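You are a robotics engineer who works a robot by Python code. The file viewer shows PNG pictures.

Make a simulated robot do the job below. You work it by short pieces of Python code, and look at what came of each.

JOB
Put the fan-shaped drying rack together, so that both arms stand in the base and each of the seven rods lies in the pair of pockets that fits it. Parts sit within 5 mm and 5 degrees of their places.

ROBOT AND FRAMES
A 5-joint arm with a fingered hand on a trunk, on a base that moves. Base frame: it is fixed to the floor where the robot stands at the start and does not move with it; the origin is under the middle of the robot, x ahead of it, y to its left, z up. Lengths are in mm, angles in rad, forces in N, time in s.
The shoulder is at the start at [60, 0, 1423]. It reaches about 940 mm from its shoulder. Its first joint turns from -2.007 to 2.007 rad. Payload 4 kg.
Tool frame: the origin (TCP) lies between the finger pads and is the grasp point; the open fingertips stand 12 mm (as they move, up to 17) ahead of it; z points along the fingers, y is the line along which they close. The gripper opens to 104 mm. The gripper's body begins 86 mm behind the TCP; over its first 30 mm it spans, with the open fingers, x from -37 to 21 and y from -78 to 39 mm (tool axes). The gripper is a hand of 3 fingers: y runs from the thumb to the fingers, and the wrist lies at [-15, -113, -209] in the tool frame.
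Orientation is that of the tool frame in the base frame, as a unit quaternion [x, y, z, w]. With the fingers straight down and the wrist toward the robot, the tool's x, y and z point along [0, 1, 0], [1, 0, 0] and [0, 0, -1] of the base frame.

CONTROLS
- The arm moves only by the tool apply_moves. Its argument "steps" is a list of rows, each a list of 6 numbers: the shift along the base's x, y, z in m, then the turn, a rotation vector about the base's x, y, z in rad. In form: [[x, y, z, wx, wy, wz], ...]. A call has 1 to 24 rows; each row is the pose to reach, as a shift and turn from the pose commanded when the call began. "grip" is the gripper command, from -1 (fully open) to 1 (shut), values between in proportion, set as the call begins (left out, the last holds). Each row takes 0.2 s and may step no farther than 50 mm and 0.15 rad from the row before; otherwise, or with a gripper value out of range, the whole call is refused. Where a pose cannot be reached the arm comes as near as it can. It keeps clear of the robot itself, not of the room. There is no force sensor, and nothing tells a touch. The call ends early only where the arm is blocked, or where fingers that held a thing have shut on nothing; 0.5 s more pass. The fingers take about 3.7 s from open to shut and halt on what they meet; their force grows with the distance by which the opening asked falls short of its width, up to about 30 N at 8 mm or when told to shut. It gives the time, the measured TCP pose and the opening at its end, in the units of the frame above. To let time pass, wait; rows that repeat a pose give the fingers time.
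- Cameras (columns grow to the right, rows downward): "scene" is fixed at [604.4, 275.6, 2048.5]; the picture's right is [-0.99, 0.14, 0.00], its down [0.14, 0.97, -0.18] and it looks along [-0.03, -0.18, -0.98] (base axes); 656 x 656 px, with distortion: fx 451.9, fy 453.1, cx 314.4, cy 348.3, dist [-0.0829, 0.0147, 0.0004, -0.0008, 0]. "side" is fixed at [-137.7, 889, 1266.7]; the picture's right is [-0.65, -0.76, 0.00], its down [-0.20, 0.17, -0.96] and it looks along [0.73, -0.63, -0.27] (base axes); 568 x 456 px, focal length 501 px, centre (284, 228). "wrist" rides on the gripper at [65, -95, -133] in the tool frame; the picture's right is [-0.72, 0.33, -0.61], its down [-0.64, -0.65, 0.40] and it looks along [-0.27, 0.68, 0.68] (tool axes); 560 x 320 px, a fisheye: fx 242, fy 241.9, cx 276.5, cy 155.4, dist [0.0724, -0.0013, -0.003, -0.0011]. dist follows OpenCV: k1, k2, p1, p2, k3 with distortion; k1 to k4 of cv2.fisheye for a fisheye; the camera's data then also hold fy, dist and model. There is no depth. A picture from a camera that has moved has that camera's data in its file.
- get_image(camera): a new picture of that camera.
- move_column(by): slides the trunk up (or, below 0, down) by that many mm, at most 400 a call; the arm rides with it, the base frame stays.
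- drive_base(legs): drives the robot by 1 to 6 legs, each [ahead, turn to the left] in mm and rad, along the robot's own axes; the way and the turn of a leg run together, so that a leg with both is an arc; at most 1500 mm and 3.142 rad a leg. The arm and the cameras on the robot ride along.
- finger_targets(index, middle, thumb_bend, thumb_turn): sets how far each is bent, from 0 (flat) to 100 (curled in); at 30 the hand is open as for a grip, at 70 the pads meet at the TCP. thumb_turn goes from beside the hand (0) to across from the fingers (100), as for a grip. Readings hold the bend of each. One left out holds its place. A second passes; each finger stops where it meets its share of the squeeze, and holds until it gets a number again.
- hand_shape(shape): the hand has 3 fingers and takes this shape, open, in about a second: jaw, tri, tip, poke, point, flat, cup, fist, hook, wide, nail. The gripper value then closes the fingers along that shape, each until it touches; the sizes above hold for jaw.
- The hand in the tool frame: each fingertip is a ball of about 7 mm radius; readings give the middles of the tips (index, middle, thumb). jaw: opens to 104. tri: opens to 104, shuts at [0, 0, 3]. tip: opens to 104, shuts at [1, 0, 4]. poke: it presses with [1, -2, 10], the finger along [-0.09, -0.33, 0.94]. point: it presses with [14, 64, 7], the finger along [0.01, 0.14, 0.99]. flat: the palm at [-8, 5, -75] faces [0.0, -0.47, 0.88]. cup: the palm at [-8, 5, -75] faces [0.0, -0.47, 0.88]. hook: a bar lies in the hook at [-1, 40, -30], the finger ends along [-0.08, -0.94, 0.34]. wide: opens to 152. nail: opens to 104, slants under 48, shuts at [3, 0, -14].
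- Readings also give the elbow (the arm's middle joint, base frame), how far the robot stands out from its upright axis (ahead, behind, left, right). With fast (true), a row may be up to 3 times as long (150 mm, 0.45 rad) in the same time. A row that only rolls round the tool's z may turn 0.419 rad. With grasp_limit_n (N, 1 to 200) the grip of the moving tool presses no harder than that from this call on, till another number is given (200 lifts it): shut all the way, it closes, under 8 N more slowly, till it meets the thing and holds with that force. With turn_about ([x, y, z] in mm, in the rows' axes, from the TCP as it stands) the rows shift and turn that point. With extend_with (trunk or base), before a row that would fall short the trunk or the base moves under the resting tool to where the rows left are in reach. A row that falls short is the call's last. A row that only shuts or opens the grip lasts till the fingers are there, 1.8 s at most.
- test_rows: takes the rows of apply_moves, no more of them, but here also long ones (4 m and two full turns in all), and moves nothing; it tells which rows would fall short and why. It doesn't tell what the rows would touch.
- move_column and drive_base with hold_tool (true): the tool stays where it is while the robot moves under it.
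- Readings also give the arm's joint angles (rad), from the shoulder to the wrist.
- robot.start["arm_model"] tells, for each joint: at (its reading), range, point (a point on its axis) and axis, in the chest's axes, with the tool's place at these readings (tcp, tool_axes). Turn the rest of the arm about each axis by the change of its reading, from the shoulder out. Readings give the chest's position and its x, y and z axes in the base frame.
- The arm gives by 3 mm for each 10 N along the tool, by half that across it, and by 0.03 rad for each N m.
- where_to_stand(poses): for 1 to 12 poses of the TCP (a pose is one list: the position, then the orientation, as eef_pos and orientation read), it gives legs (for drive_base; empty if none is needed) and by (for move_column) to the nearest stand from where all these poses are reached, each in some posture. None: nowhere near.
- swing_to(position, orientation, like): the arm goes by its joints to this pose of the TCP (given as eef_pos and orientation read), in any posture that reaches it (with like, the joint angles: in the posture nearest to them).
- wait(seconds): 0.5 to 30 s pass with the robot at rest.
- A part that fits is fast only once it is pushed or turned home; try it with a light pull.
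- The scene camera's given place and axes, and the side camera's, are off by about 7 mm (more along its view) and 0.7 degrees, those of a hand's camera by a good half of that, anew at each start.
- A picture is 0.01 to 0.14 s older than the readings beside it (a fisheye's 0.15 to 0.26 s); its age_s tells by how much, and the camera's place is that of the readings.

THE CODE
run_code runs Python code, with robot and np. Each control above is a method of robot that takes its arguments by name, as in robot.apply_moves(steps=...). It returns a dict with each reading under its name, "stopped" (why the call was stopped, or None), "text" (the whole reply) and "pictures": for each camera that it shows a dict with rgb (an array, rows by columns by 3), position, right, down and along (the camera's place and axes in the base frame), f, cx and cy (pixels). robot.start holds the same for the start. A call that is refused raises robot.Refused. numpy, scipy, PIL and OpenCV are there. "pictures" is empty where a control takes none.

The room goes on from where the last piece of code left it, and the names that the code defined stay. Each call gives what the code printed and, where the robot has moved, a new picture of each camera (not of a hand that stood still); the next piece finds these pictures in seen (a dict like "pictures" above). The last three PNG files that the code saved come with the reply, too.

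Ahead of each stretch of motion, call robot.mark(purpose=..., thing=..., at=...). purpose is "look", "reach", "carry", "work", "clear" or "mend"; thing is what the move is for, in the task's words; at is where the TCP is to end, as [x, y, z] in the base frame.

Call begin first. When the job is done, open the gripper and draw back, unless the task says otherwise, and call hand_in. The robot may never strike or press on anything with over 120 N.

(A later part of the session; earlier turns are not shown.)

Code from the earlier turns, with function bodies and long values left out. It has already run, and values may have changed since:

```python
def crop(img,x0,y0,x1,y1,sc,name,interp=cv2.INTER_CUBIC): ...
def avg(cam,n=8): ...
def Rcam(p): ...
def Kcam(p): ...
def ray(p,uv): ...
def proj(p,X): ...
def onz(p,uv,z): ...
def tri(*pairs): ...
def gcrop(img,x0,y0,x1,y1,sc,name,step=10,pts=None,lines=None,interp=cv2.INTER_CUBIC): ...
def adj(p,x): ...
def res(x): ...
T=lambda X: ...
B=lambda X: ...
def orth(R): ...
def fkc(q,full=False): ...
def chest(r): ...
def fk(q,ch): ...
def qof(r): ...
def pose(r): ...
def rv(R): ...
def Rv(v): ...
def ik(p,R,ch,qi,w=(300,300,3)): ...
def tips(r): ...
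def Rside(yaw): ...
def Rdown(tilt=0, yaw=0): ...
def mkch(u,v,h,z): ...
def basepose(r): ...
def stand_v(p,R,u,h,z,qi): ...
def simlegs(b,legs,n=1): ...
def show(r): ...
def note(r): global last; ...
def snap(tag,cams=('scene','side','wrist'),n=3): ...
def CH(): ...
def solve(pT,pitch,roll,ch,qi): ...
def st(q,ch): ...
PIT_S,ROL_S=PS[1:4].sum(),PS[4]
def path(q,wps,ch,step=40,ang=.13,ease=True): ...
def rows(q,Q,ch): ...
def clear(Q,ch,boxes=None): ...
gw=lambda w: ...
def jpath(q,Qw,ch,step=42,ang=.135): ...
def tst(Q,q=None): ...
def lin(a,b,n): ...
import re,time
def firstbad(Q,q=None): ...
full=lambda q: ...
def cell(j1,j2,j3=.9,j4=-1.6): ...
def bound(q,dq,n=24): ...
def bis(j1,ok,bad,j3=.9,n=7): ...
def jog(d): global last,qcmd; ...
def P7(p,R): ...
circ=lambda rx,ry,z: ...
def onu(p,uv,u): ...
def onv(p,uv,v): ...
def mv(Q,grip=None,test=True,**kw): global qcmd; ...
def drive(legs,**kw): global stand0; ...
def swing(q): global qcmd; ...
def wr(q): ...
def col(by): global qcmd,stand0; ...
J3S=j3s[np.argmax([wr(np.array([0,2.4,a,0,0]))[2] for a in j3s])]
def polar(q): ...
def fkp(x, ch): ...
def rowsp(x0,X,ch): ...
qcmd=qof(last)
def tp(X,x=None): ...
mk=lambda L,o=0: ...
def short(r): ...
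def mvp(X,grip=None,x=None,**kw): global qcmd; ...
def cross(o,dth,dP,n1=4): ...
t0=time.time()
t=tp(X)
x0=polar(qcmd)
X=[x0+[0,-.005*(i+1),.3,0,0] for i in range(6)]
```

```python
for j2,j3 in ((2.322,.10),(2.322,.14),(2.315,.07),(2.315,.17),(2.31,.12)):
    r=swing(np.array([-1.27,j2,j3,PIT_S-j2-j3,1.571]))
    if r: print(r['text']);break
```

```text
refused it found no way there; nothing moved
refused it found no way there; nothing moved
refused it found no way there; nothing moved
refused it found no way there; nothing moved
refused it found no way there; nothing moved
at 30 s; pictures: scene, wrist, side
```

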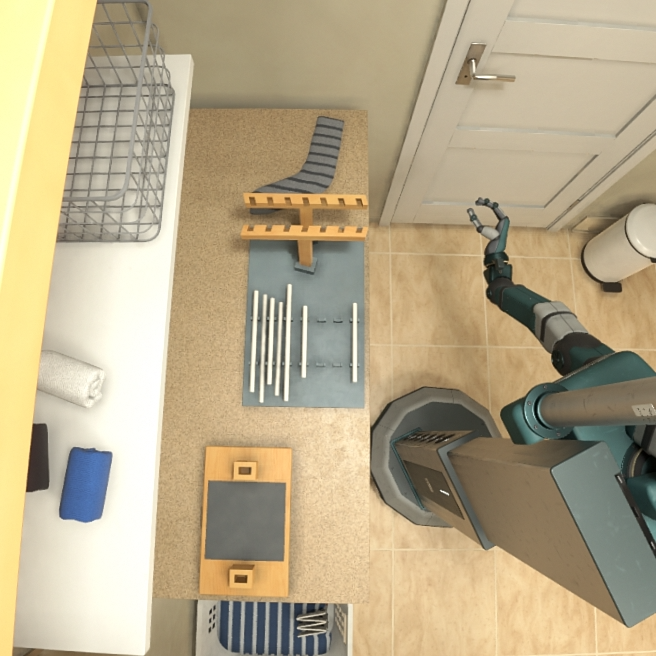

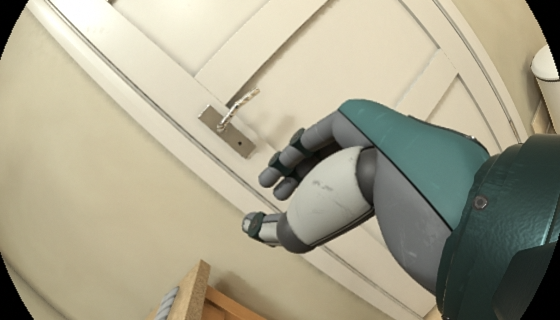

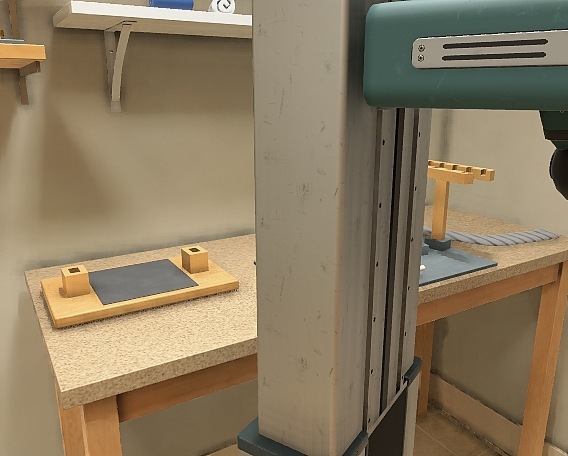

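```python
for o in (1.,.0,.0):
    x0=polar(qcmd);X=[x0+[0,.005,o,0,0]];t=tp(X)
    if t!='ok': print(t);break
    r=mvp(X)
    if short(r) or qcmd[2]<.205: break
```

```text
t 30.5 stopped None tcpT [ 122.92 -225.83  941.9 ] fk-d [-1.51 -0.64 -1.6 ] [0.04 0.14 0.02] w 24.4 q [-1.27  2.33  0.24 -1.08  1.57] base [  45.62  467.73 -154.67] 1439.8
    [] [-1.269, 2.325, 0.237, -1.082, 1.573] polar err [ 2. -1. -1.  0.  0.] [61.0, 61.0, 60.0, 100.0] [[6.4, 17.8, 3.8], [-10.6, 19.1, 3.6], [0.0, -19.5, 2.2]]
t 31.1 stopped None tcpT [ 122.67 -227.39  943.8 ] fk-d [-0.85 -1.9  -0.52] [-0.2  -0.01 -0.05] w 24.4 q [-1.27  2.32  0.23 -1.07  1.57] base [  45.6   467.82 -154.67] 1439.8
    [] [-1.269, 2.323, 0.23, -1.075, 1.573] polar err [ 0.   0.6  0.  -2.   0. ] [61.0, 61.0, 60.0, 100.0] [[6.4, 17.8, 3.8], [-10.6, 19.1, 3.6], [0.0, -19.5, 2.2]]
t 31.6 stopped None tcpT [ 122.75 -229.71  945.4 ] fk-d [-0.67 -1.5  -0.6 ] [-0.19 -0.01 -0.05] w 24.4 q [-1.27  2.32  0.23 -1.07  1.57] base [  45.62  467.73 -154.67] 1439.8
    [] [-1.269, 2.321, 0.227, -1.07, 1.573] polar err [ 0.  -1.5  0.   0.   0. ] [61.0, 61.0, 60.0, 100.0] [[6.4, 17.8, 3.8], [-10.6, 19.1, 3.6], [0.0, -19.5, 2.2]]
at 32 s; pictures: scene, wrist, side
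```

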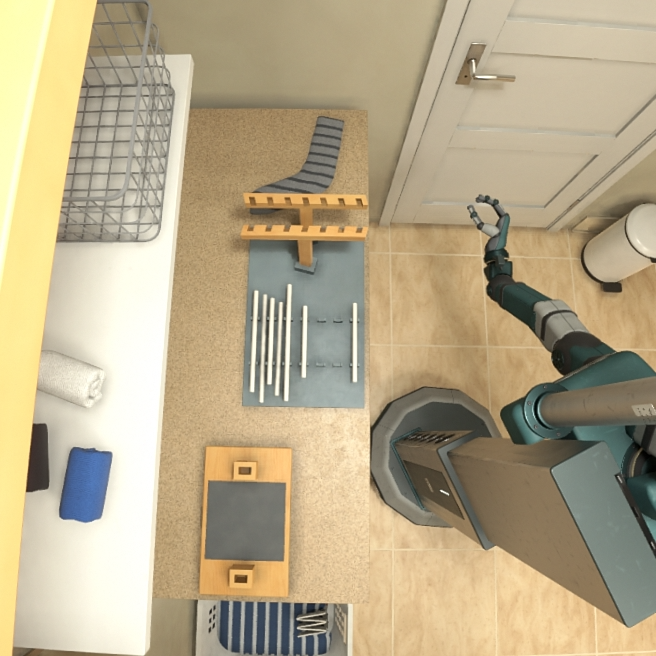

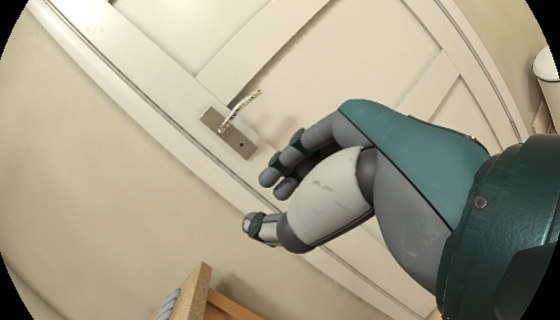

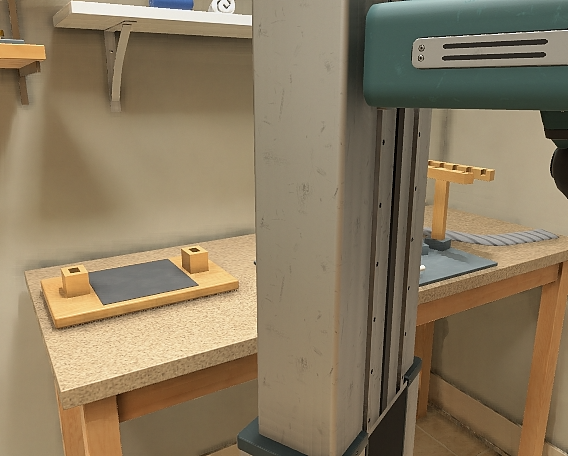

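```python
for i in range(4):
    x0=polar(qcmd);X=[x0+[0,.004,.3 if i==0 else 0,-.025,0]];t=tp(X)
    if t!='ok': print(t);break
    r=mvp(X)
    if short(r) or qcmd[2]<.195 or qcmd[1]<2.311: break
```

```text
t 32.3 stopped None tcpT [ 122.85 -231.52  953.4 ] fk-d [-0.57 -0.77 -2.31] [ 0.   -0.07 -0.01] w 24.4 q [-1.27  2.33  0.21 -1.08  1.57] base [  45.58  467.92 -154.67] 1439.7
    [] [-1.269, 2.327, 0.208, -1.077, 1.571] polar err [ 0.  -0.3 -0.3  5.  -2. ] [61.0, 61.0, 60.0, 100.0] [[6.4, 17.8, 3.8], [-10.6, 19.1, 3.6], [0.0, -19.5, 2.2]]
t 32.8 stopped None tcpT [ 123.42 -234.36  960.4 ] fk-d [-0.85  2.18 -0.23] [-0.08 -0.02 -0.07] w 24.4 q [-1.27  2.32  0.21 -1.1   1.58] base [  45.9   468.48 -154.67] 1440.7
    [] [-1.269, 2.32, 0.215, -1.105, 1.576] polar err [ 0.  -0.6  0.  -3.   5. ] [61.0, 61.0, 60.0, 100.0] [[6.4, 17.8, 3.8], [-10.6, 19.1, 3.6], [0.0, -19.5, 2.2]]
t 33.5 stopped None tcpT [ 123.66 -234.02  969.1 ] fk-d [ 0.38  1.58 -1.48] [-0.08  0.02  0.1 ] w 24.4 q [-1.27  2.32  0.21 -1.12  1.57] base [  45.87  468.68 -154.67] 1441.0
    [] [-1.271, 2.321, 0.206, -1.121, 1.573] polar err [-2.  -0.4 -0.   1.  -3. ] [61.0, 61.0, 60.0, 100.0] [[6.4, 17.8, 3.8], [-10.6, 19.1, 3.6], [0.0, -19.5, 2.2]]
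r1 robot's body 4.0
at 33 s; pictures: scene, wrist, side
```

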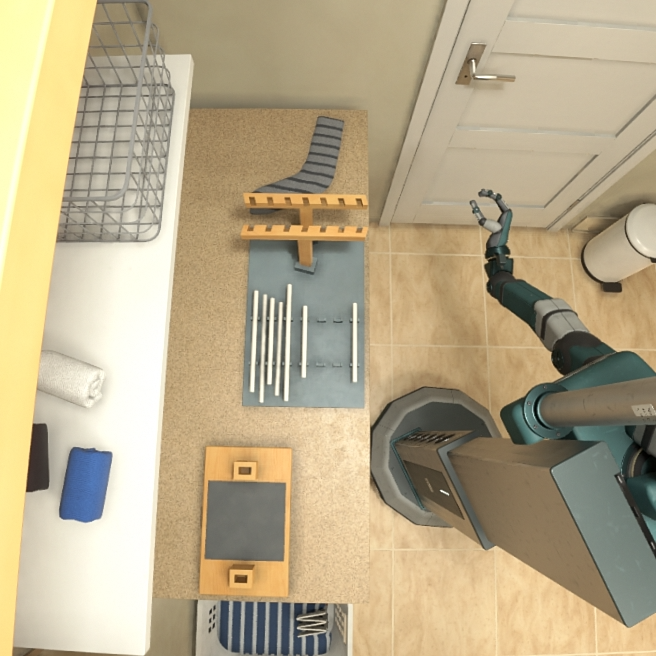

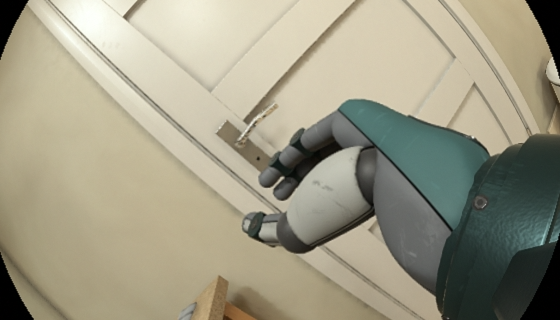

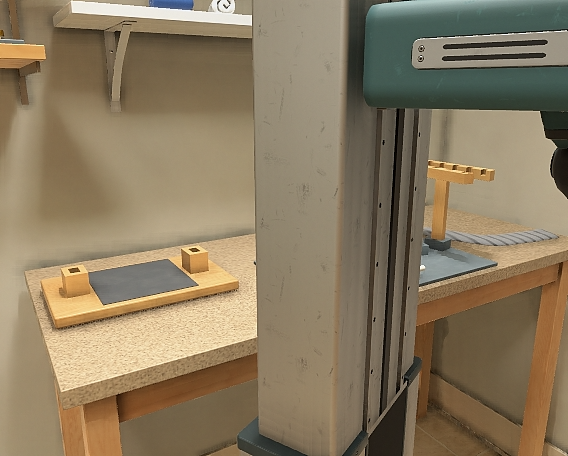

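```python
x0=polar(qcmd)
Q=[qcmd+[0,0,-.02*(i+1),.02*(i+1),0] for i in range(7)]
for o in np.arange(-2.4,1.3,.3):
    print(round(o,1),tp([polar(a)+[0,0,o,0,0] for a in Q]),'|',tp([x0+[0,0,o,0,0]]),'|',tp([x0+[0,0,o+3,0,0]]))
```

```text
-2.4 r1 robot's body 8.0 | ok | ok
-2.1 r1 robot's body 8.0 | ok | ok
-1.8 r1 robot's body 8.0 | ok | ok
-1.5 r1 robot's body 8.0 | ok | ok
-1.2 r1 robot's body 7.0 | ok | ok
-0.9 r1 robot's body 7.0 | ok | ok
-0.6 r1 robot's body 7.0 | ok | ok
-0.3 r1 robot's body 7.0 | ok | ok
-0.0 r5 robot's body 10.0 | ok | ok
0.3 r1 robot's body 4.0 | ok | r1 is stretched 3.0
0.6 r1 robot's body 5.0 | ok | r1 is stretched 3.0
0.9 r2 robot's body 6.0 | ok | r1 is stretched 4.0
1.2 r1 robot's body 6.0 | ok | r1 is stretched 4.0
at 33 s; pictures: scene, wrist, side
```

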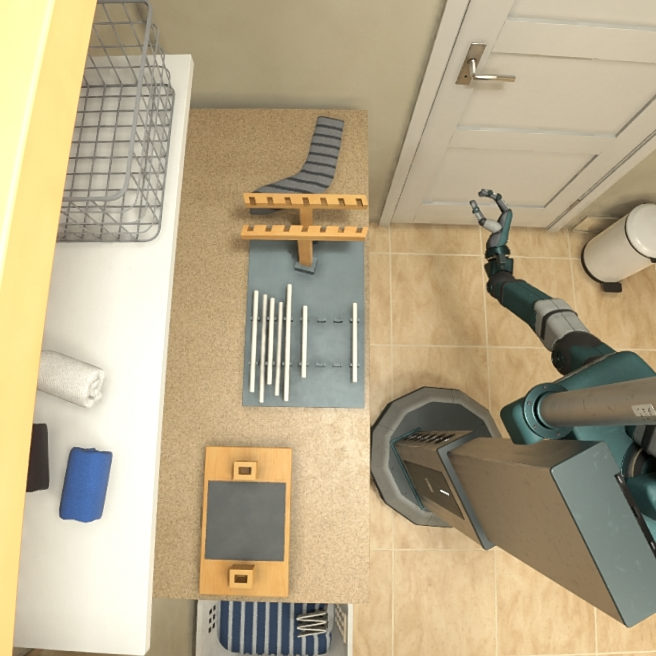

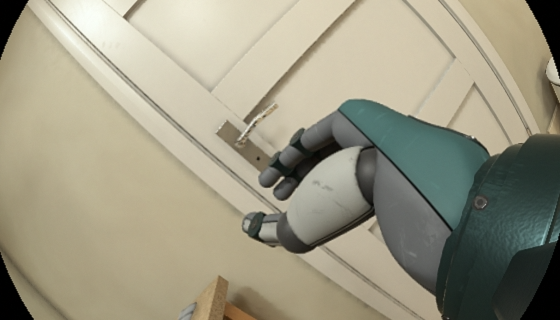

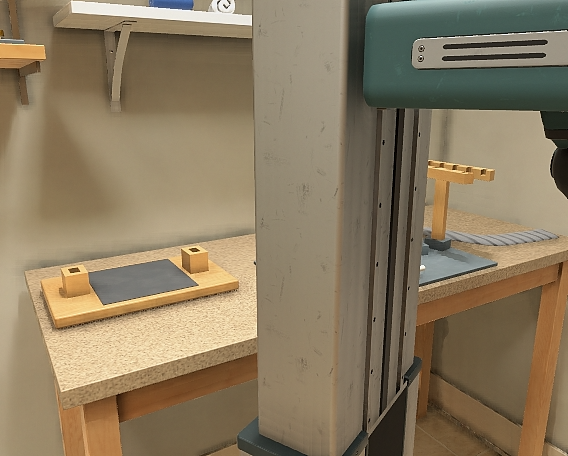

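```python
for i in range(8):
    b=J3S-qcmd[2];d3=-min(max(.015,b*.7),.045,qcmd[2]-.05)
    for d2 in (.002,0,-.002,.004,-.004):
        q=qcmd+[0,d2,d3,-d2-d3,0];t=tp([polar(q)])
        if t=='ok': break
    if t!='ok': print(t);break
    r=mvp([polar(q)])
    if short(r) or qcmd[2]<.06 or qcmd[1]<2.311: break
```

```text
t 34.0 stopped None tcpT [ 124.27 -237.06  971.3 ] fk-d [0.29 0.86 1.15] [-0.07  0.    0.04] w 24.4 q [-1.27  2.33  0.18 -1.11  1.57] base [  45.88  468.58 -154.67] 1441.1
    [] [-1.271, 2.325, 0.183, -1.107, 1.574] polar err [ 0.   2.1 -0.  -5.   1. ] [61.0, 61.0, 60.0, 100.0] [[6.4, 17.8, 3.8], [-10.6, 19.1, 3.6], [0.0, -19.5, 2.2]]
t 34.6 stopped None tcpT [ 125.18 -241.98  978.6 ] fk-d [ 0.81 -1.25 -0.88] [-0.04  0.05  0.11] w 24.4 q [-1.27  2.33  0.15 -1.08  1.57] base [  46.36  468.15 -154.67] 1440.6
    [] [-1.271, 2.328, 0.152, -1.077, 1.574] polar err [ 0.  -0.4 -0.1  2.   0. ] [61.0, 61.0, 60.0, 100.0] [[6.4, 17.8, 3.8], [-10.6, 19.1, 3.6], [0.0, -19.5, 2.2]]
t 35.1 stopped None tcpT [ 126.21 -252.55  987.9 ] fk-d [ 1.19 -0.54 -1.62] [0.08 0.07 0.11] w 24.4 q [-1.27  2.32  0.14 -1.05  1.57] base [  46.39  467.95 -154.67] 1440.5
    [] [-1.271, 2.316, 0.138, -1.049, 1.574] polar err [ 0.  -1.2  0.5  2.   0. ] [61.0, 61.0, 60.0, 100.0] [[6.4, 17.8, 3.8], [-10.6, 19.1, 3.6], [0.0, -19.5, 2.2]]
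t 35.8 stopped None tcpT [ 128.41 -262.22  998.9 ] fk-d [ 0.34 -0.21 -2.83] [0.18 0.14 0.1 ] w 24.4 q [-1.27  2.32  0.09 -1.    1.57] base [  46.36  468.15 -154.67] 1440.5
    [] [-1.271, 2.32, 0.091, -1.004, 1.573] polar err [ 0. -1. -0.  2. -1.] [61.0, 61.0, 60.0, 100.0] [[6.4, 17.8, 3.8], [-10.6, 19.1, 3.6], [0.0, -19.5, 2.2]]
t 36.5 stopped stopped in row 1: the arm was blocked (arm near the robot's body); the commanded pose is now the measured one tcpT [ 127.04 -264.98 1001.2 ] fk-d [ 2.12 -0.77 -1.07] [0.   0.11 0.1 ] w 24.4 q [-1.27  2.31  0.1  -1.    1.57] base [  46.24  468.23 -154.67] 1440.5
    ["stopped in row 1: the arm was blocked (arm near the robot's body); the commanded pose is now the measured one"] [-1.271, 2.309, 0.099, -1.004, 1.573] polar err [  0.  -12.    1.2  -3.    0. ] [61.0, 61.0, 60.0, 100.0] [[6.4, 17.8, 3.8], [-10.6, 19.1, 3.6], [0.0, -19.5, 2.2]]
at 36 s; pictures: scene, wrist, side
```

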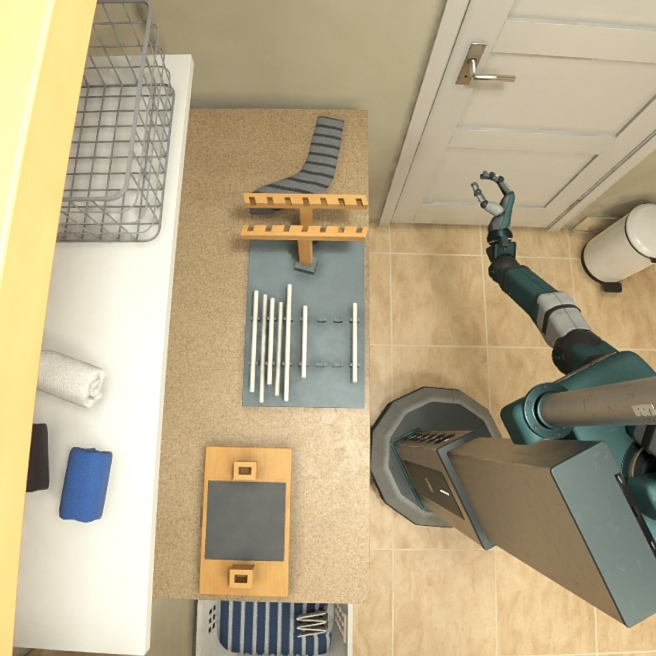

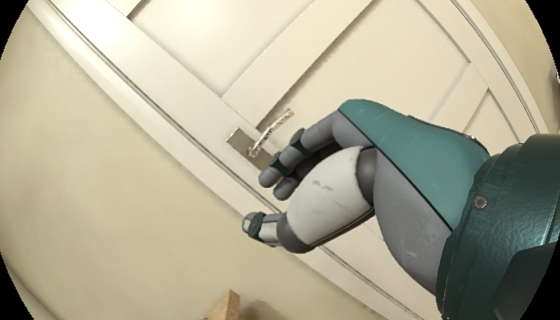

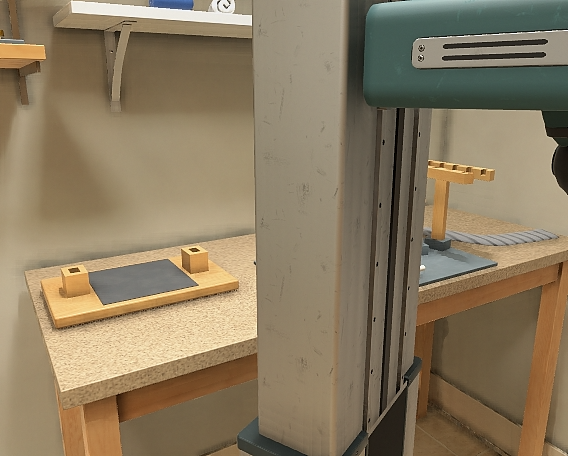

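```python
for i in range(4):
    d3=-min(.016,qcmd[2]-.04);d2=.007
    q=qcmd+[0,d2,d3,-d2-d3,0];t=tp([polar(q)]);j=qcmd[2]
    if t!='ok': print(t);break
    r=mvp([polar(q)])
    if short(r) or qcmd[2]>j-.003: break
```

```text
t 37.0 stopped None tcpT [ 127.2  -265.36 1001.5 ] fk-d [ 1.94 -0.47 -1.7 ] [0.12 0.13 0.1 ] w 24.4 q [-1.27  2.31  0.09 -1.    1.57] base [  46.26  468.13 -154.67] 1440.5
    [] [-1.271, 2.314, 0.089, -0.997, 1.573] polar err [ 0.  -1.1  0.1  2.   0. ] [61.0, 61.0, 60.0, 100.0] [[6.4, 17.8, 3.8], [-10.6, 19.1, 3.6], [0.0, -19.5, 2.2]]
t 37.2 stopped None tcpT [ 127.3  -265.34 1001.5 ] fk-d [ 1.84 -0.56 -1.73] [0.12 0.13 0.1 ] w 24.4 q [-1.27  2.31  0.09 -1.    1.57] base [  46.28  468.04 -154.67] 1440.5
    [] [-1.271, 2.314, 0.089, -0.997, 1.573] polar err [ 0.  -1.2  0.4  0.   0. ] [61.0, 61.0, 60.0, 100.0] [[6.4, 17.8, 3.8], [-10.6, 19.1, 3.6], [0.0, -19.5, 2.2]]
at 37 s; pictures: scene, wrist, side
```

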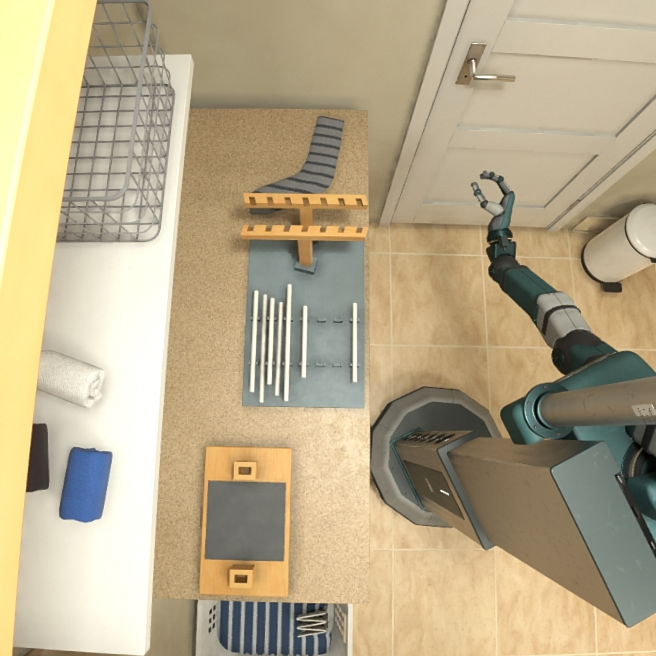

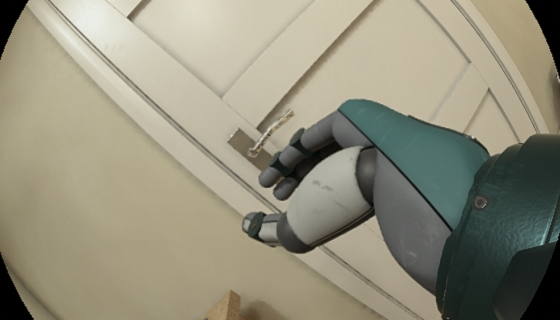

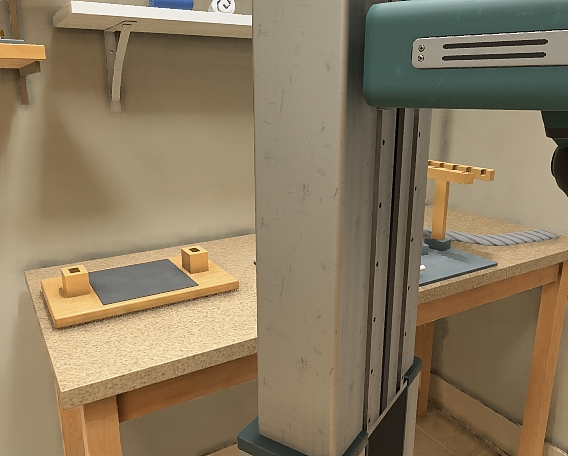

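```python
x0=polar(qcmd);x1=x0+[0,.005,-.6,0,0];x1[3]=PIT_S
X=lin(x0,x1,4);t=tp(X);print(t)
if t=='ok': r=mvp(X);print(wr(qcmd))
```

```text
r1 robot's body 9.0
at 37 s; pictures: scene, wrist, side
```

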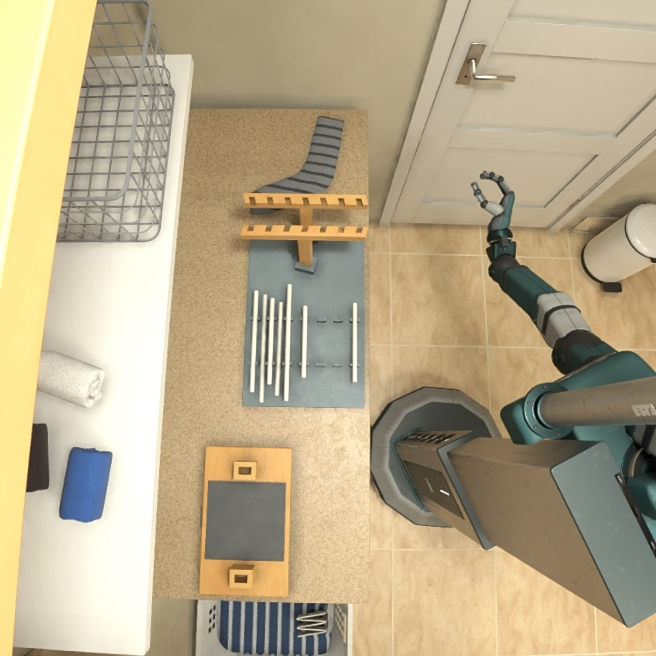

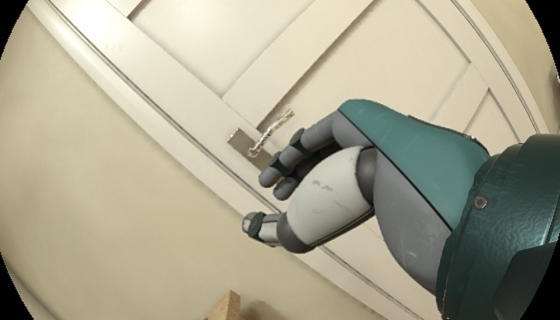

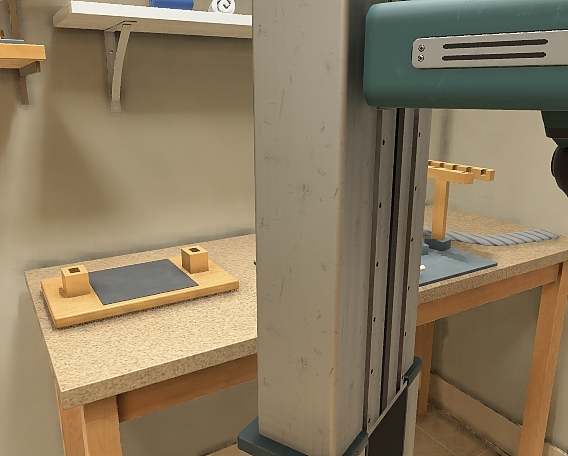

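```python
x0=polar(qcmd)
for o in (-1.2,-.8,-.5,-.25,0,.25,.5):
    print(o,'up',tp([x0+[0,.003*(i+1),o,0,0] for i in range(20)]),'| down',tp([x0+[0,-.003*(i+1),o,0,0] for i in range(20)]),'| P+',tp([x0+[0,0,o,.04*(i+1),0] for i in range(20)]),'| P-',tp([x0+[0,0,o,-.04*(i+1),0] for i in range(20)]),'| J1',tp([x0+[-.02*(i+1),0,o,0,0] for i in range(20)]),tp([x0+[.01*(i+1),0,o,0,0] for i in range(20)]))
Q=[qcmd+[0,0,-.005*(i+1),.005*(i+1),0] for i in range(20)]
for o in (-.25,0,.25,.5): print(o,tp([polar(a)+[0,0,o,0,0] for a in Q]))
```

```text
-1.2 up r2 robot's body 4.0 | down r2 robot's body 4.0 | P+ r1 robot's body 8.0 | P- r1 robot's body 11.0 | J1 r1 robot's body 14.0 r1 robot's body 7.0
-0.8 up r2 robot's body 4.0 | down r2 robot's body 4.0 | P+ r1 robot's body 9.0 | P- r1 robot's body 10.0 | J1 r1 robot's body 14.0 r1 robot's body 7.0
-0.5 up r2 robot's body 4.0 | down r2 robot's body 4.0 | P+ r1 robot's body 9.0 | P- r1 robot's body 10.0 | J1 r1 robot's body 14.0 r1 robot's body 7.0
-0.25 up r5 robot's body 4.0 | down r2 robot's body 4.0 | P+ r1 robot's body 9.0 | P- r1 robot's body 10.0 | J1 r1 robot's body 14.0 r1 robot's body 7.0
0 up r4 robot's body 4.0 | down r2 robot's body 4.0 | P+ r1 robot's body 9.0 | P- r1 robot's body 10.0 | J1 r1 robot's body 14.0 r1 robot's body 6.0
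0.25 up r2 robot's body 3.0 | down r3 robot's body 4.0 | P+ r5 robot's body 10.0 | P- r5 robot's body 9.0 | J1 r2 robot's body 7.0 r5 robot's body 4.0
0.5 up r2 robot's body 4.0 | down r9 robot's body 4.0 | P+ r1 robot's body 4.0 | P- r4 robot's body 9.0 | J1 r1 robot's body 7.0 r1 robot's body 4.0
-0.25 r2 robot's body 4.0
0 r3 robot's body 4.0
0.25 r5 robot's body 4.0
0.5 r3 robot's body 4.0
at 37 s; pictures: scene, wrist, side
```

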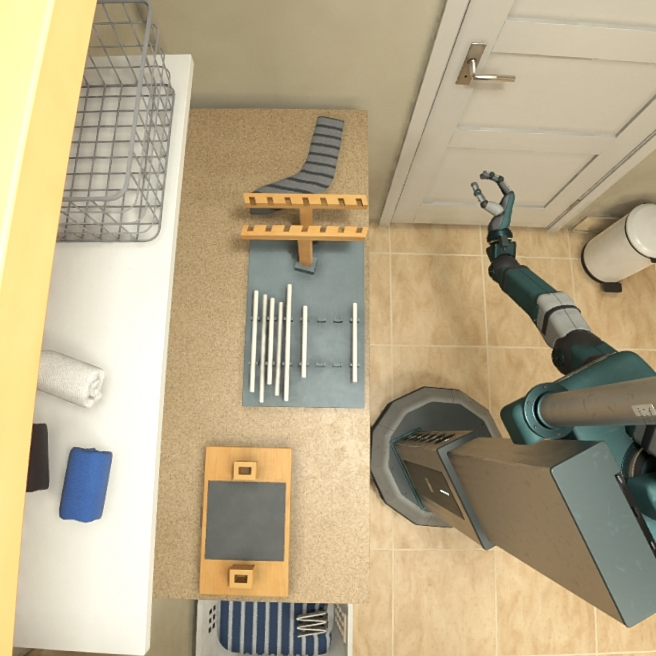

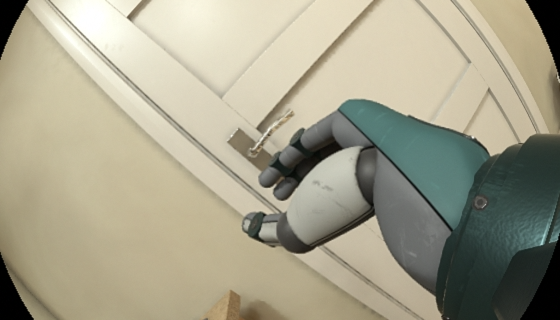

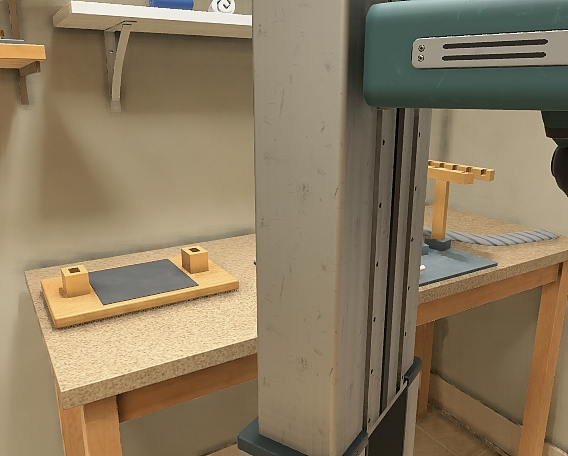

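```python
x0=polar(qcmd);os_=np.arange(-2.4,1.01,.1);print(x0,os_[[0,-1]])
t0=time.time()
for dth in (-.01,0,.006,.012,.018,.025,.035):
    print('%6.3f'%dth,''.join('o' if tp([x0+[-.007,dth,o,0,0]])=='ok' else ('|' if abs(o)<.01 else '.') for o in os_))
print(time.time()-t0)
```

```text
[ -1.27   0.78 696.76   1.41   1.57] [-2.4  1. ]
-0.010 ........................|......ooo.
 0.000 ........................|oooo......
 0.006 ......................ooo..........
 0.012 ...................ooo..|..........
 0.018 .................oo.....|..........
 0.025 ........................|..........
 0.035 ........................|..........
31.93484139442444
at 37 s; pictures: scene, wrist, side
```

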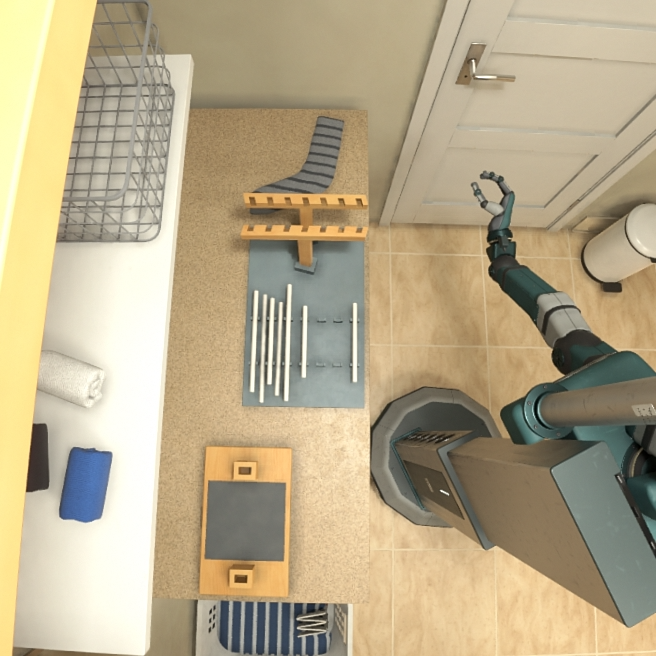

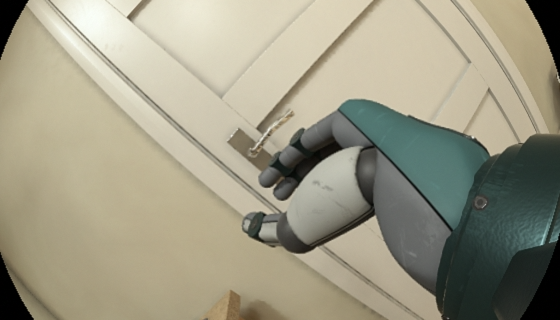

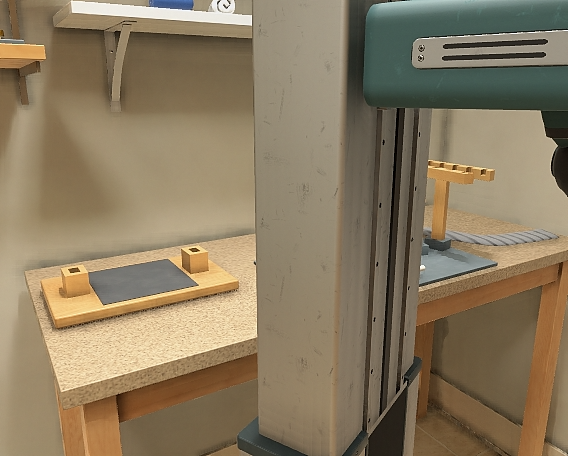

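```python
def okp(X):
    try: return tp(X)=='ok'
    except robot.Refused: return False
def window(pre,x,g=0.,both=False,wig=-.006):
    f=lambda o:okp(pre+[x+[0,0,o,0,0],x+[wig,0,o,0,0]])
    o0=None
    for d in (0,.2,-.2,.4,-.4,.1,-.1,.6,-.6,.3,-.3,.8,-.8,1.,-1.,1.3,-1.3,1.6,-1.6):
        if f(g+d): o0=g+d;break
    if o0 is None: return None
    out=[]
    for sg in ((-1,1) if both else (-1,)):
        a=o0;stp=.25
        while f(a+sg*stp) and abs(a-o0)<2.5: a+=sg*stp
        b=a+sg*stp
        for i in range(3):
            m=(a+b)/2
            if f(m): a=m
            else: b=m
        out.append(a)
    return out
for i in range(5):
    x0=polar(qcmd);w=window([],x0,.1,True);print(w)
    if w is None: break
    r=mvp([x0+[0,0,max(w[0]+.04,-.5),0,0]]*2)
    if short(r) or qcmd[2]<.055: break
```

```text
[0.0062500000000000056, 0.38125]
t 37.7 stopped None tcpT [ 127.3  -265.34 1001.7 ] fk-d [ 1.84 -0.51 -1.7 ] [0.07 0.12 0.1 ] w 24.4 q [-1.27  2.31  0.09 -1.    1.57] base [  46.28  468.04 -154.67] 1440.5
    [] [-1.271, 2.314, 0.089, -0.998, 1.573] polar err [ 0.  0. -0. -1.  0.] [61.0, 61.0, 60.0, 100.0] [[6.4, 17.8, 3.8], [-10.6, 19.1, 3.6], [0.0, -19.5, 2.2]]
[0.0062500000000000056, 0.38125]
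t 38.2 stopped None tcpT [ 127.3  -265.34 1001.7 ] fk-d [ 1.84 -0.51 -1.7 ] [0.07 0.12 0.1 ] w 24.4 q [-1.27  2.31  0.09 -1.    1.57] base [  46.28  468.04 -154.67] 1440.5
    [] [-1.271, 2.314, 0.089, -0.998, 1.573] polar err [ 0.  0. -0.  0.  0.] [61.0, 61.0, 60.0, 100.0] [[6.4, 17.8, 3.8], [-10.6, 19.1, 3.6], [0.0, -19.5, 2.2]]
[0.0062500000000000056, 0.38125]
t 38.7 stopped None tcpT [ 127.3  -265.34 1001.7 ] fk-d [ 1.84 -0.51 -1.7 ] [0.07 0.12 0.1 ] w 24.4 q [-1.27  2.31  0.09 -1.    1.57] base [  46.28  468.04 -154.67] 1440.5
    [] [-1.271, 2.314, 0.089, -0.998, 1.573] polar err [ 0.  0. -0.  0.  0.] [61.0, 61.0, 60.0, 100.0] [[6.4, 17.8, 3.8], [-10.6, 19.1, 3.6], [0.0, -19.5, 2.2]]
[0.0062500000000000056, 0.38125]
t 39.2 stopped None tcpT [ 127.3  -265.34 1001.7 ] fk-d [ 1.84 -0.51 -1.7 ] [0.07 0.12 0.1 ] w 24.4 q [-1.27  2.31  0.09 -1.    1.57] base [  46.28  468.04 -154.67] 1440.5
    [] [-1.271, 2.314, 0.089, -0.998, 1.573] polar err [ 0.  0. -0.  0.  0.] [61.0, 61.0, 60.0, 100.0] [[6.4, 17.8, 3.8], [-10.6, 19.1, 3.6], [0.0, -19.5, 2.2]]
[0.0062500000000000056, 0.38125]
t 39.7 stopped None tcpT [ 127.3  -265.34 1001.7 ] fk-d [ 1.84 -0.51 -1.7 ] [0.07 0.12 0.1 ] w 24.4 q [-1.27  2.31  0.09 -1.    1.57] base [  46.28  468.04 -154.67] 1440.5
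    [] [-1.271, 2.314, 0.089, -0.998, 1.573] polar err [ 0.  0. -0.  0.  0.] [61.0, 61.0, 60.0, 100.0] [[6.4, 17.8, 3.8], [-10.6, 19.1, 3.6], [0.0, -19.5, 2.2]]
at 40 s; pictures: scene, wrist, side
```

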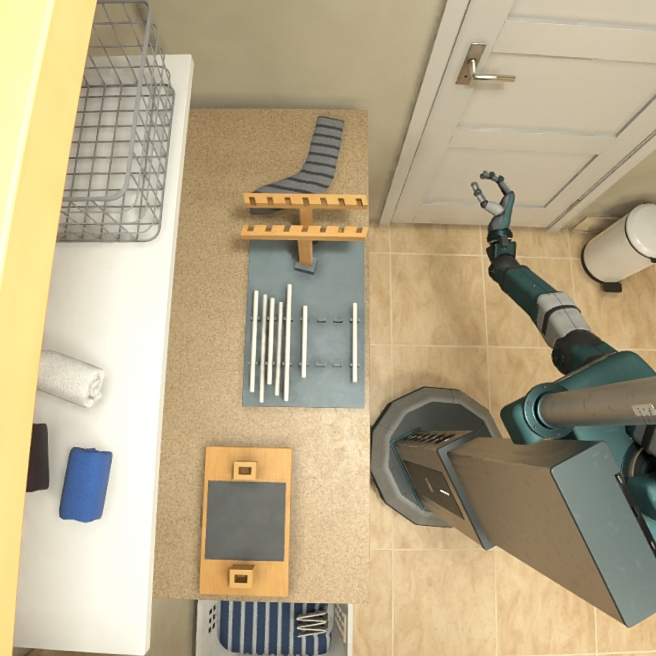

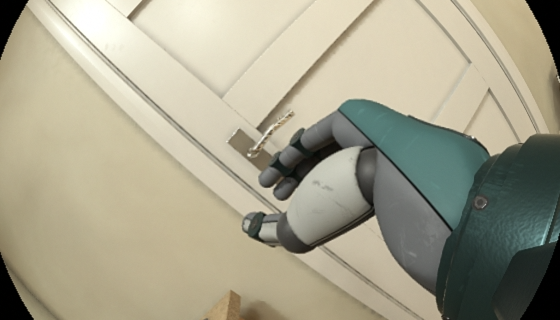

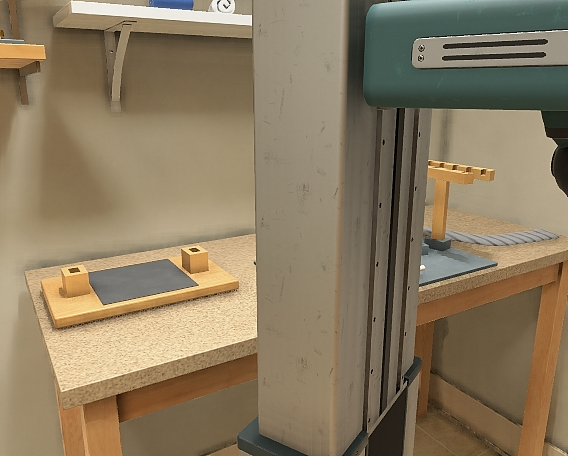

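```python
def tune(X,frac=.5,g=.15,verbose=True):
    out=[];W=[]
    for x in X:
        w=window(out,x,g,True)
        if w is None: print('no window at row',len(out)+1);break
        o=w[0]+min(frac*(w[1]-w[0]),.25);W.append(w+[o]);out.append(x+[0,0,o,0,0])
        g=o+(W[-1][2]-W[-2][2] if len(W)>1 else 0)
    if verbose: print(np.array(W).T)
    return out
x0=polar(qcmd);x1=x0.copy();x1[3]=PIT_S
t0=time.time();X=tune(lin(x0,x1,4));print(time.time()-t0)
if len(X)==4:
    r=mvp(X);print(window([],polar(qcmd),0,True))
```

```text
no window at row 4
[[0.12 0.12 0.24]
 [0.37 0.46 0.3 ]
 [0.24 0.29 0.27]]
7.082016706466675
at 40 s; pictures: scene, wrist, side
```

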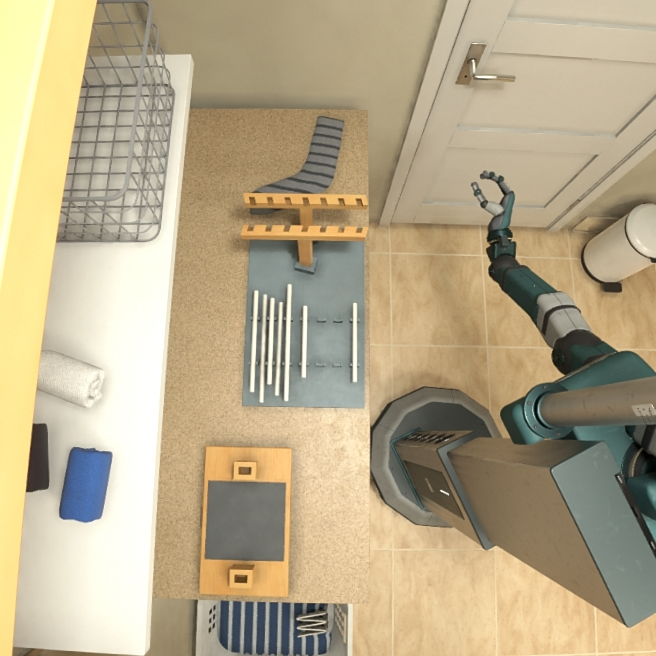

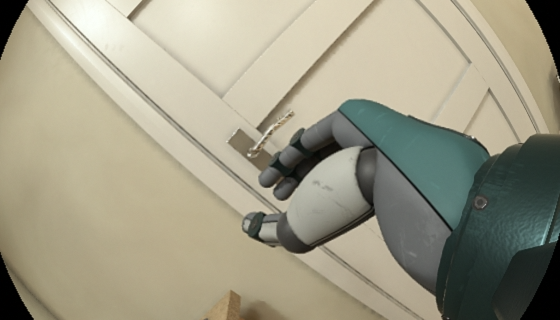

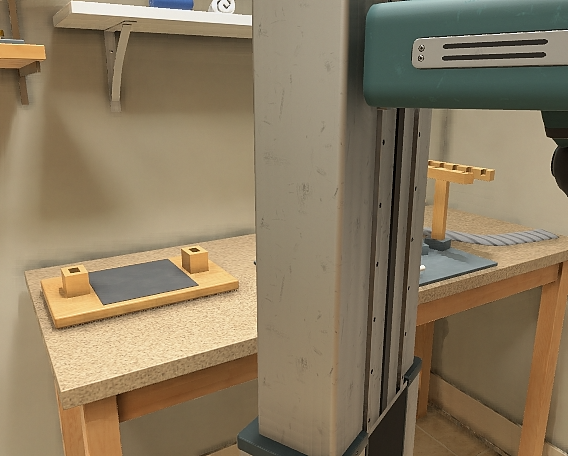

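```python
x0=polar(qcmd)
def nb(X):
    t=tp(X);return len(X)+1 if t=='ok' else int(t.split()[0][1:])
t0=time.time()
for dP in (.02,.04,.1,-.02,-.04,-.1):
    for sl in (-1,0,1,2):
        print(dP,sl,[nb([x0+[0,0,o+sl*dP*(i+1),dP*(i+1),0] for i in range(min(24,int(.8/abs(dP))))]) for o in np.arange(-.1,.61,.1)])
print(time.time()-t0)
```

```text
0.02 -1 [1, 1, 3, 5, 5, 4, 2, 1]
0.02 0 [1, 1, 3, 5, 5, 4, 1, 1]
0.02 1 [1, 1, 5, 5, 4, 2, 1, 1]
0.02 2 [1, 1, 5, 4, 4, 2, 1, 1]
0.04 -1 [1, 1, 1, 2, 3, 5, 1, 1]
0.04 0 [1, 1, 1, 3, 5, 4, 1, 1]
0.04 1 [1, 1, 3, 4, 4, 2, 1, 1]
0.04 2 [1, 1, 4, 4, 2, 1, 1, 1]
0.1 -1 [1, 1, 1, 1, 1, 1, 1, 1]
0.1 0 [1, 1, 1, 1, 1, 1, 1, 1]
0.1 1 [1, 1, 1, 1, 1, 1, 1, 1]
0.1 2 [1, 1, 1, 1, 1, 1, 1, 1]
-0.02 -1 [1, 1, 5, 5, 4, 2, 2, 2]
-0.02 0 [1, 1, 2, 5, 5, 4, 2, 2]
-0.02 1 [1, 1, 2, 5, 5, 5, 2, 2]
-0.02 2 [1, 1, 2, 3, 5, 5, 2, 2]
-0.04 -1 [1, 1, 2, 5, 4, 3, 2, 1]
-0.04 0 [1, 1, 1, 3, 5, 4, 4, 1]
-0.04 1 [1, 1, 1, 2, 3, 5, 5, 1]
-0.04 2 [1, 1, 1, 1, 2, 3, 5, 5]
-0.1 -1 [1, 1, 1, 1, 1, 1, 1, 1]
-0.1 0 [1, 1, 1, 1, 1, 1, 1, 1]
-0.1 1 [1, 1, 1, 1, 1, 1, 1, 1]
-0.1 2 [1, 1, 1, 1, 1, 1, 1, 1]
83.82645630836487
at 40 s; pictures: scene, wrist, side
```

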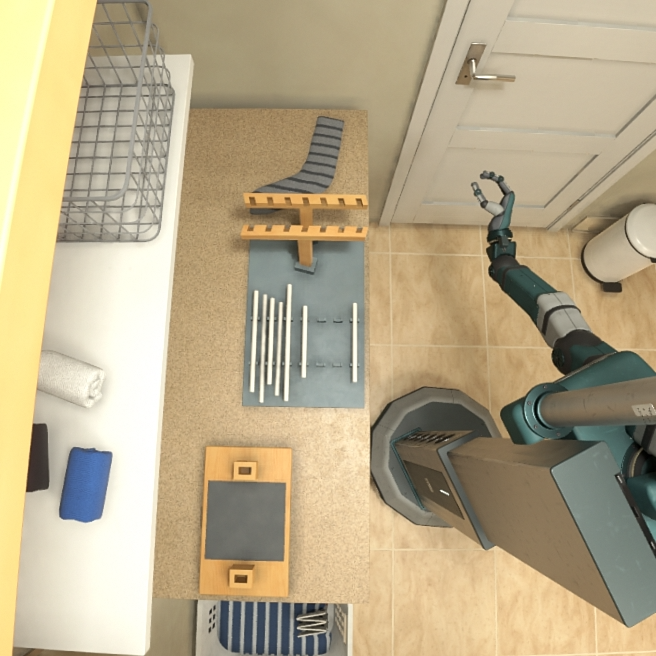

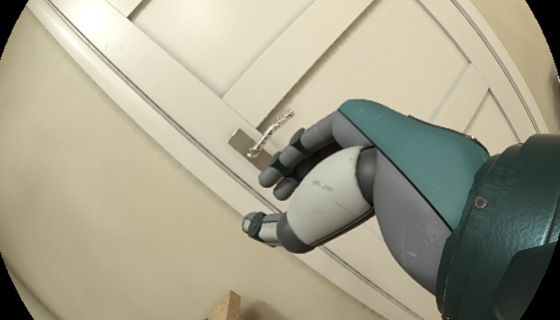

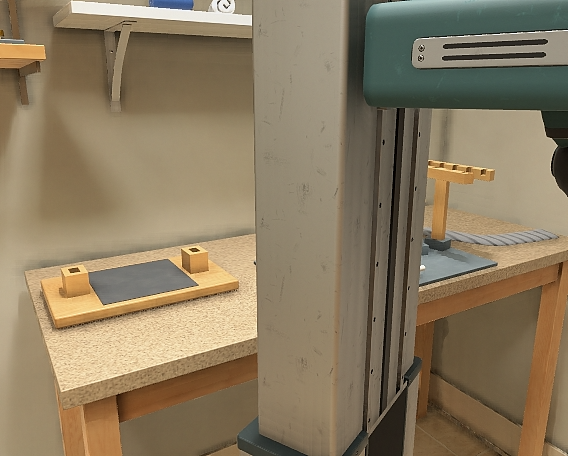

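```python
def tt(X): return robot.test_rows(steps=rowsp(polar(qcmd),X,CH()))['text'].split('\n')[0][:170]
a=x0+[0,0,.25,0,0]
print(tt([a+[0,0,0,.02*(i+1),0] for i in range(5)]))
print(tt([a+[0,0,0,.02*(i+1),0] for i in range(12)]))
print(tt([a+[0,0,0,.02*((i+1)%2),0] for i in range(12)]))
print(tt([a]*4+[a+[0,0,0,.02*(i+1),0] for i in range(8)]))
print(tt([a]*2+[a+[0,0,0,.02*(i+1),0] for i in range(8)]))
print(tt([x0]*4+[a+[0,0,0,.02*(i+1),0] for i in range(8)]))
print(tt([a+[0,0,0,0,-.1*(i+1)] for i in range(8)]))
pre=[a+[0,0,0,.02*(i+1),0] for i in range(4)]
print([(round(o,1)) for o in np.arange(-8,8,.2) if okp(pre+[a+[0,0,o,.1,0]])])
```

```text
would fall short: row 5 (row 5: the arm would meet the robot's body; short by 5.0 mm and 0.017 rad; the last pose is in reach with the trunk moved by -100.0 mm; with exte
would fall short: row 5, 6, 7, 11 (row 5: the arm would meet the robot's body; short by 5.0 mm and 0.017 rad; another posture of the arm reaches the last pose; with exten
would fall short: row 5, 7, 11 (row 5: the arm would meet the robot's body; short by 5.0 mm and 0.017 rad; the last pose is in reach with the trunk moved by -100.0 mm; wi
would fall short: row 5, 6, 7, 11 (row 5: the arm would meet the robot's body; short by 5.0 mm and 0.017 rad; the last pose is in reach with the trunk moved by -100.0 mm;
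would fall short: row 5, 6, 7 (row 5: the arm would meet the robot's body; short by 5.0 mm and 0.017 rad; the last pose is in reach with the trunk moved by -100.0 mm; wit
would fall short: row 5, 6, 7, 11 (row 5: the arm would meet the robot's body; short by 4.0 mm and 0.017 rad; the last pose is in reach with the trunk moved by -100.0 mm;
would fall short: row 5, 6, 7 (row 5: the arm would meet the robot's body; short by 6.0 mm and 0.14 rad; the last pose is in reach with the trunk moved by -100.0 mm; with
[np.float64(-5.4), np.float64(-5.2), np.float64(-5.0), np.float64(-4.8), np.float64(-4.6), np.float64(-4.4), np.float64(-4.2), np.float64(-4.0), np.float64(-3.8), np.float64(-3.6), np.float64(-3.4), np.float64(-3.2), np.float64(-3.0), np.float64(-2.2), np.float64(-1.2), np.float64(-1.0), np.float64(-0.8), np.float64(-0.6), np.float64(-0.4)]
at 40 s; pictures: scene, wrist, side
```

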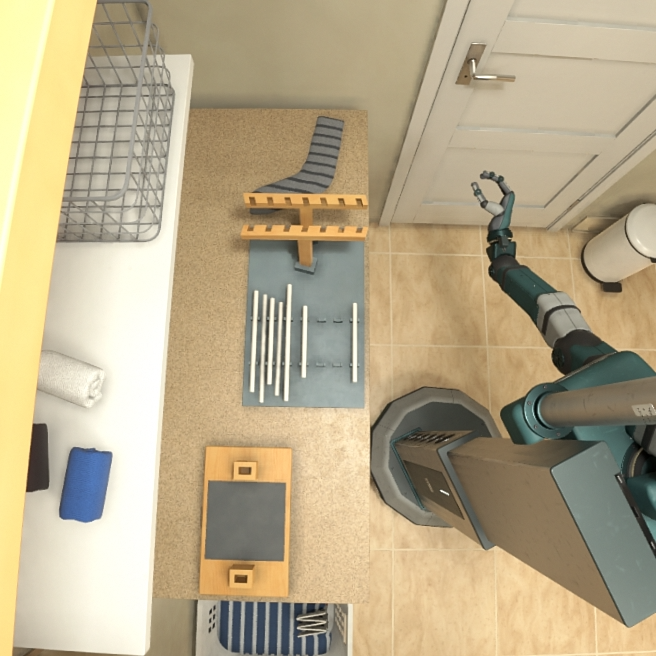

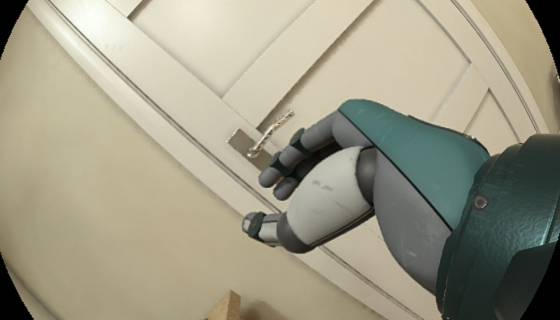

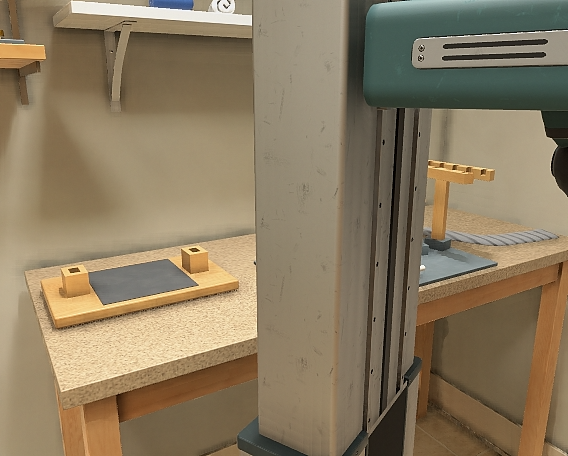

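```python
def window(pre,x,g=0.,both=True,wig=None):
    f=lambda o:okp(pre+[x+[0,0,o,0,0]]+([] if wig is None else [x+[0,0,o,0,wig]]))
    o0=None
    for d in (0,.2,-.2,.1,-.1,.4,-.4,.3,-.3,.6,-.6,.8,-.8,1.,-1.,1.3,-1.3,1.6,-1.6):
        if f(g+d): o0=g+d;break
    if o0 is None: return None
    out=[]
    for sg in ((-1,1) if both else (-1,)):
        a=o0;stp=.25
        while f(a+sg*stp) and abs(a-o0)<2.5: a+=sg*stp
        b=a+sg*stp
        for i in range(3):
            m=(a+b)/2
            if f(m): a=m
            else: b=m
        out.append(a)
    return out
X=tune(lin(x0,x1,4))
ch=CH();p,R,w=fkc(qcmd,True);ta=(ch[1]@(w[3]-p));ax=rv(fkp(x1,ch)[1]@fkp(x0,ch)[1].T);ax/=np.linalg.norm(ax);rad=ch[1]@(w[3]-w[1]);rad/=np.linalg.norm(rad)
try:
    for dP in (.07,.1,.14): print(dP,[robot.test_rows(steps=[[*(rad*o/1000),*(ax*dP)]],turn_about=ta.tolist())['text'][:5] for o in np.arange(-.3,1,.1)])
except Exception as e: print(e)
if len(X)==4:
    r=mvp(X);print(window([],polar(qcmd),0,True,-.1))
```

```text
[[ 0.12  0.12  0.21 -0.  ]
 [ 0.43  0.4   0.49  0.31]
 [ 0.28  0.26  0.35  0.15]]
0.07 ['would', 'would', 'would', 'would', 'would', 'would', 'every', 'would', 'would', 'would', 'would', 'would', 'would']
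0.1 ['would', 'would', 'would', 'would', 'would', 'would', 'every', 'every', 'would', 'would', 'would', 'would', 'would']
0.14 ['would', 'would', 'would', 'would', 'would', 'would', 'every', 'every', 'would', 'would', 'would', 'would', 'would']
t 40.4 stopped stopped in row 2: the arm was blocked (arm near the robot's body); the commanded pose is now the measured one tcpT [ 129.57 -264.97 1000.6 ] fk-d [-0.41 -0.95 -1.04] [0.12 0.13 0.1 ] w 24.4 q [-1.27  2.31  0.1  -1.    1.57] base [  46.24  468.23 -154.67] 1440.5
    ["out of reach, approached as far as the arm can: row 2 (row 2: the arm would meet the robot's body; short by 10.0 mm and 0.035 rad)", "stopped in row 2: the arm was blocked (arm near the robot's body); the commanded pose is now the measured one"] [-1.271, 2.306, 0.105, -1.005, 1.573] polar err [   0.    -0.2    0.2 -164.9    0. ] [61.0, 61.0, 60.0, 100.0] [[6.4, 17.8, 3.8], [-10.6, 19.1, 3.6], [0.0, -19.5, 2.2]]
[0, 0.34375]
at 40 s; pictures: scene, wrist, side
```

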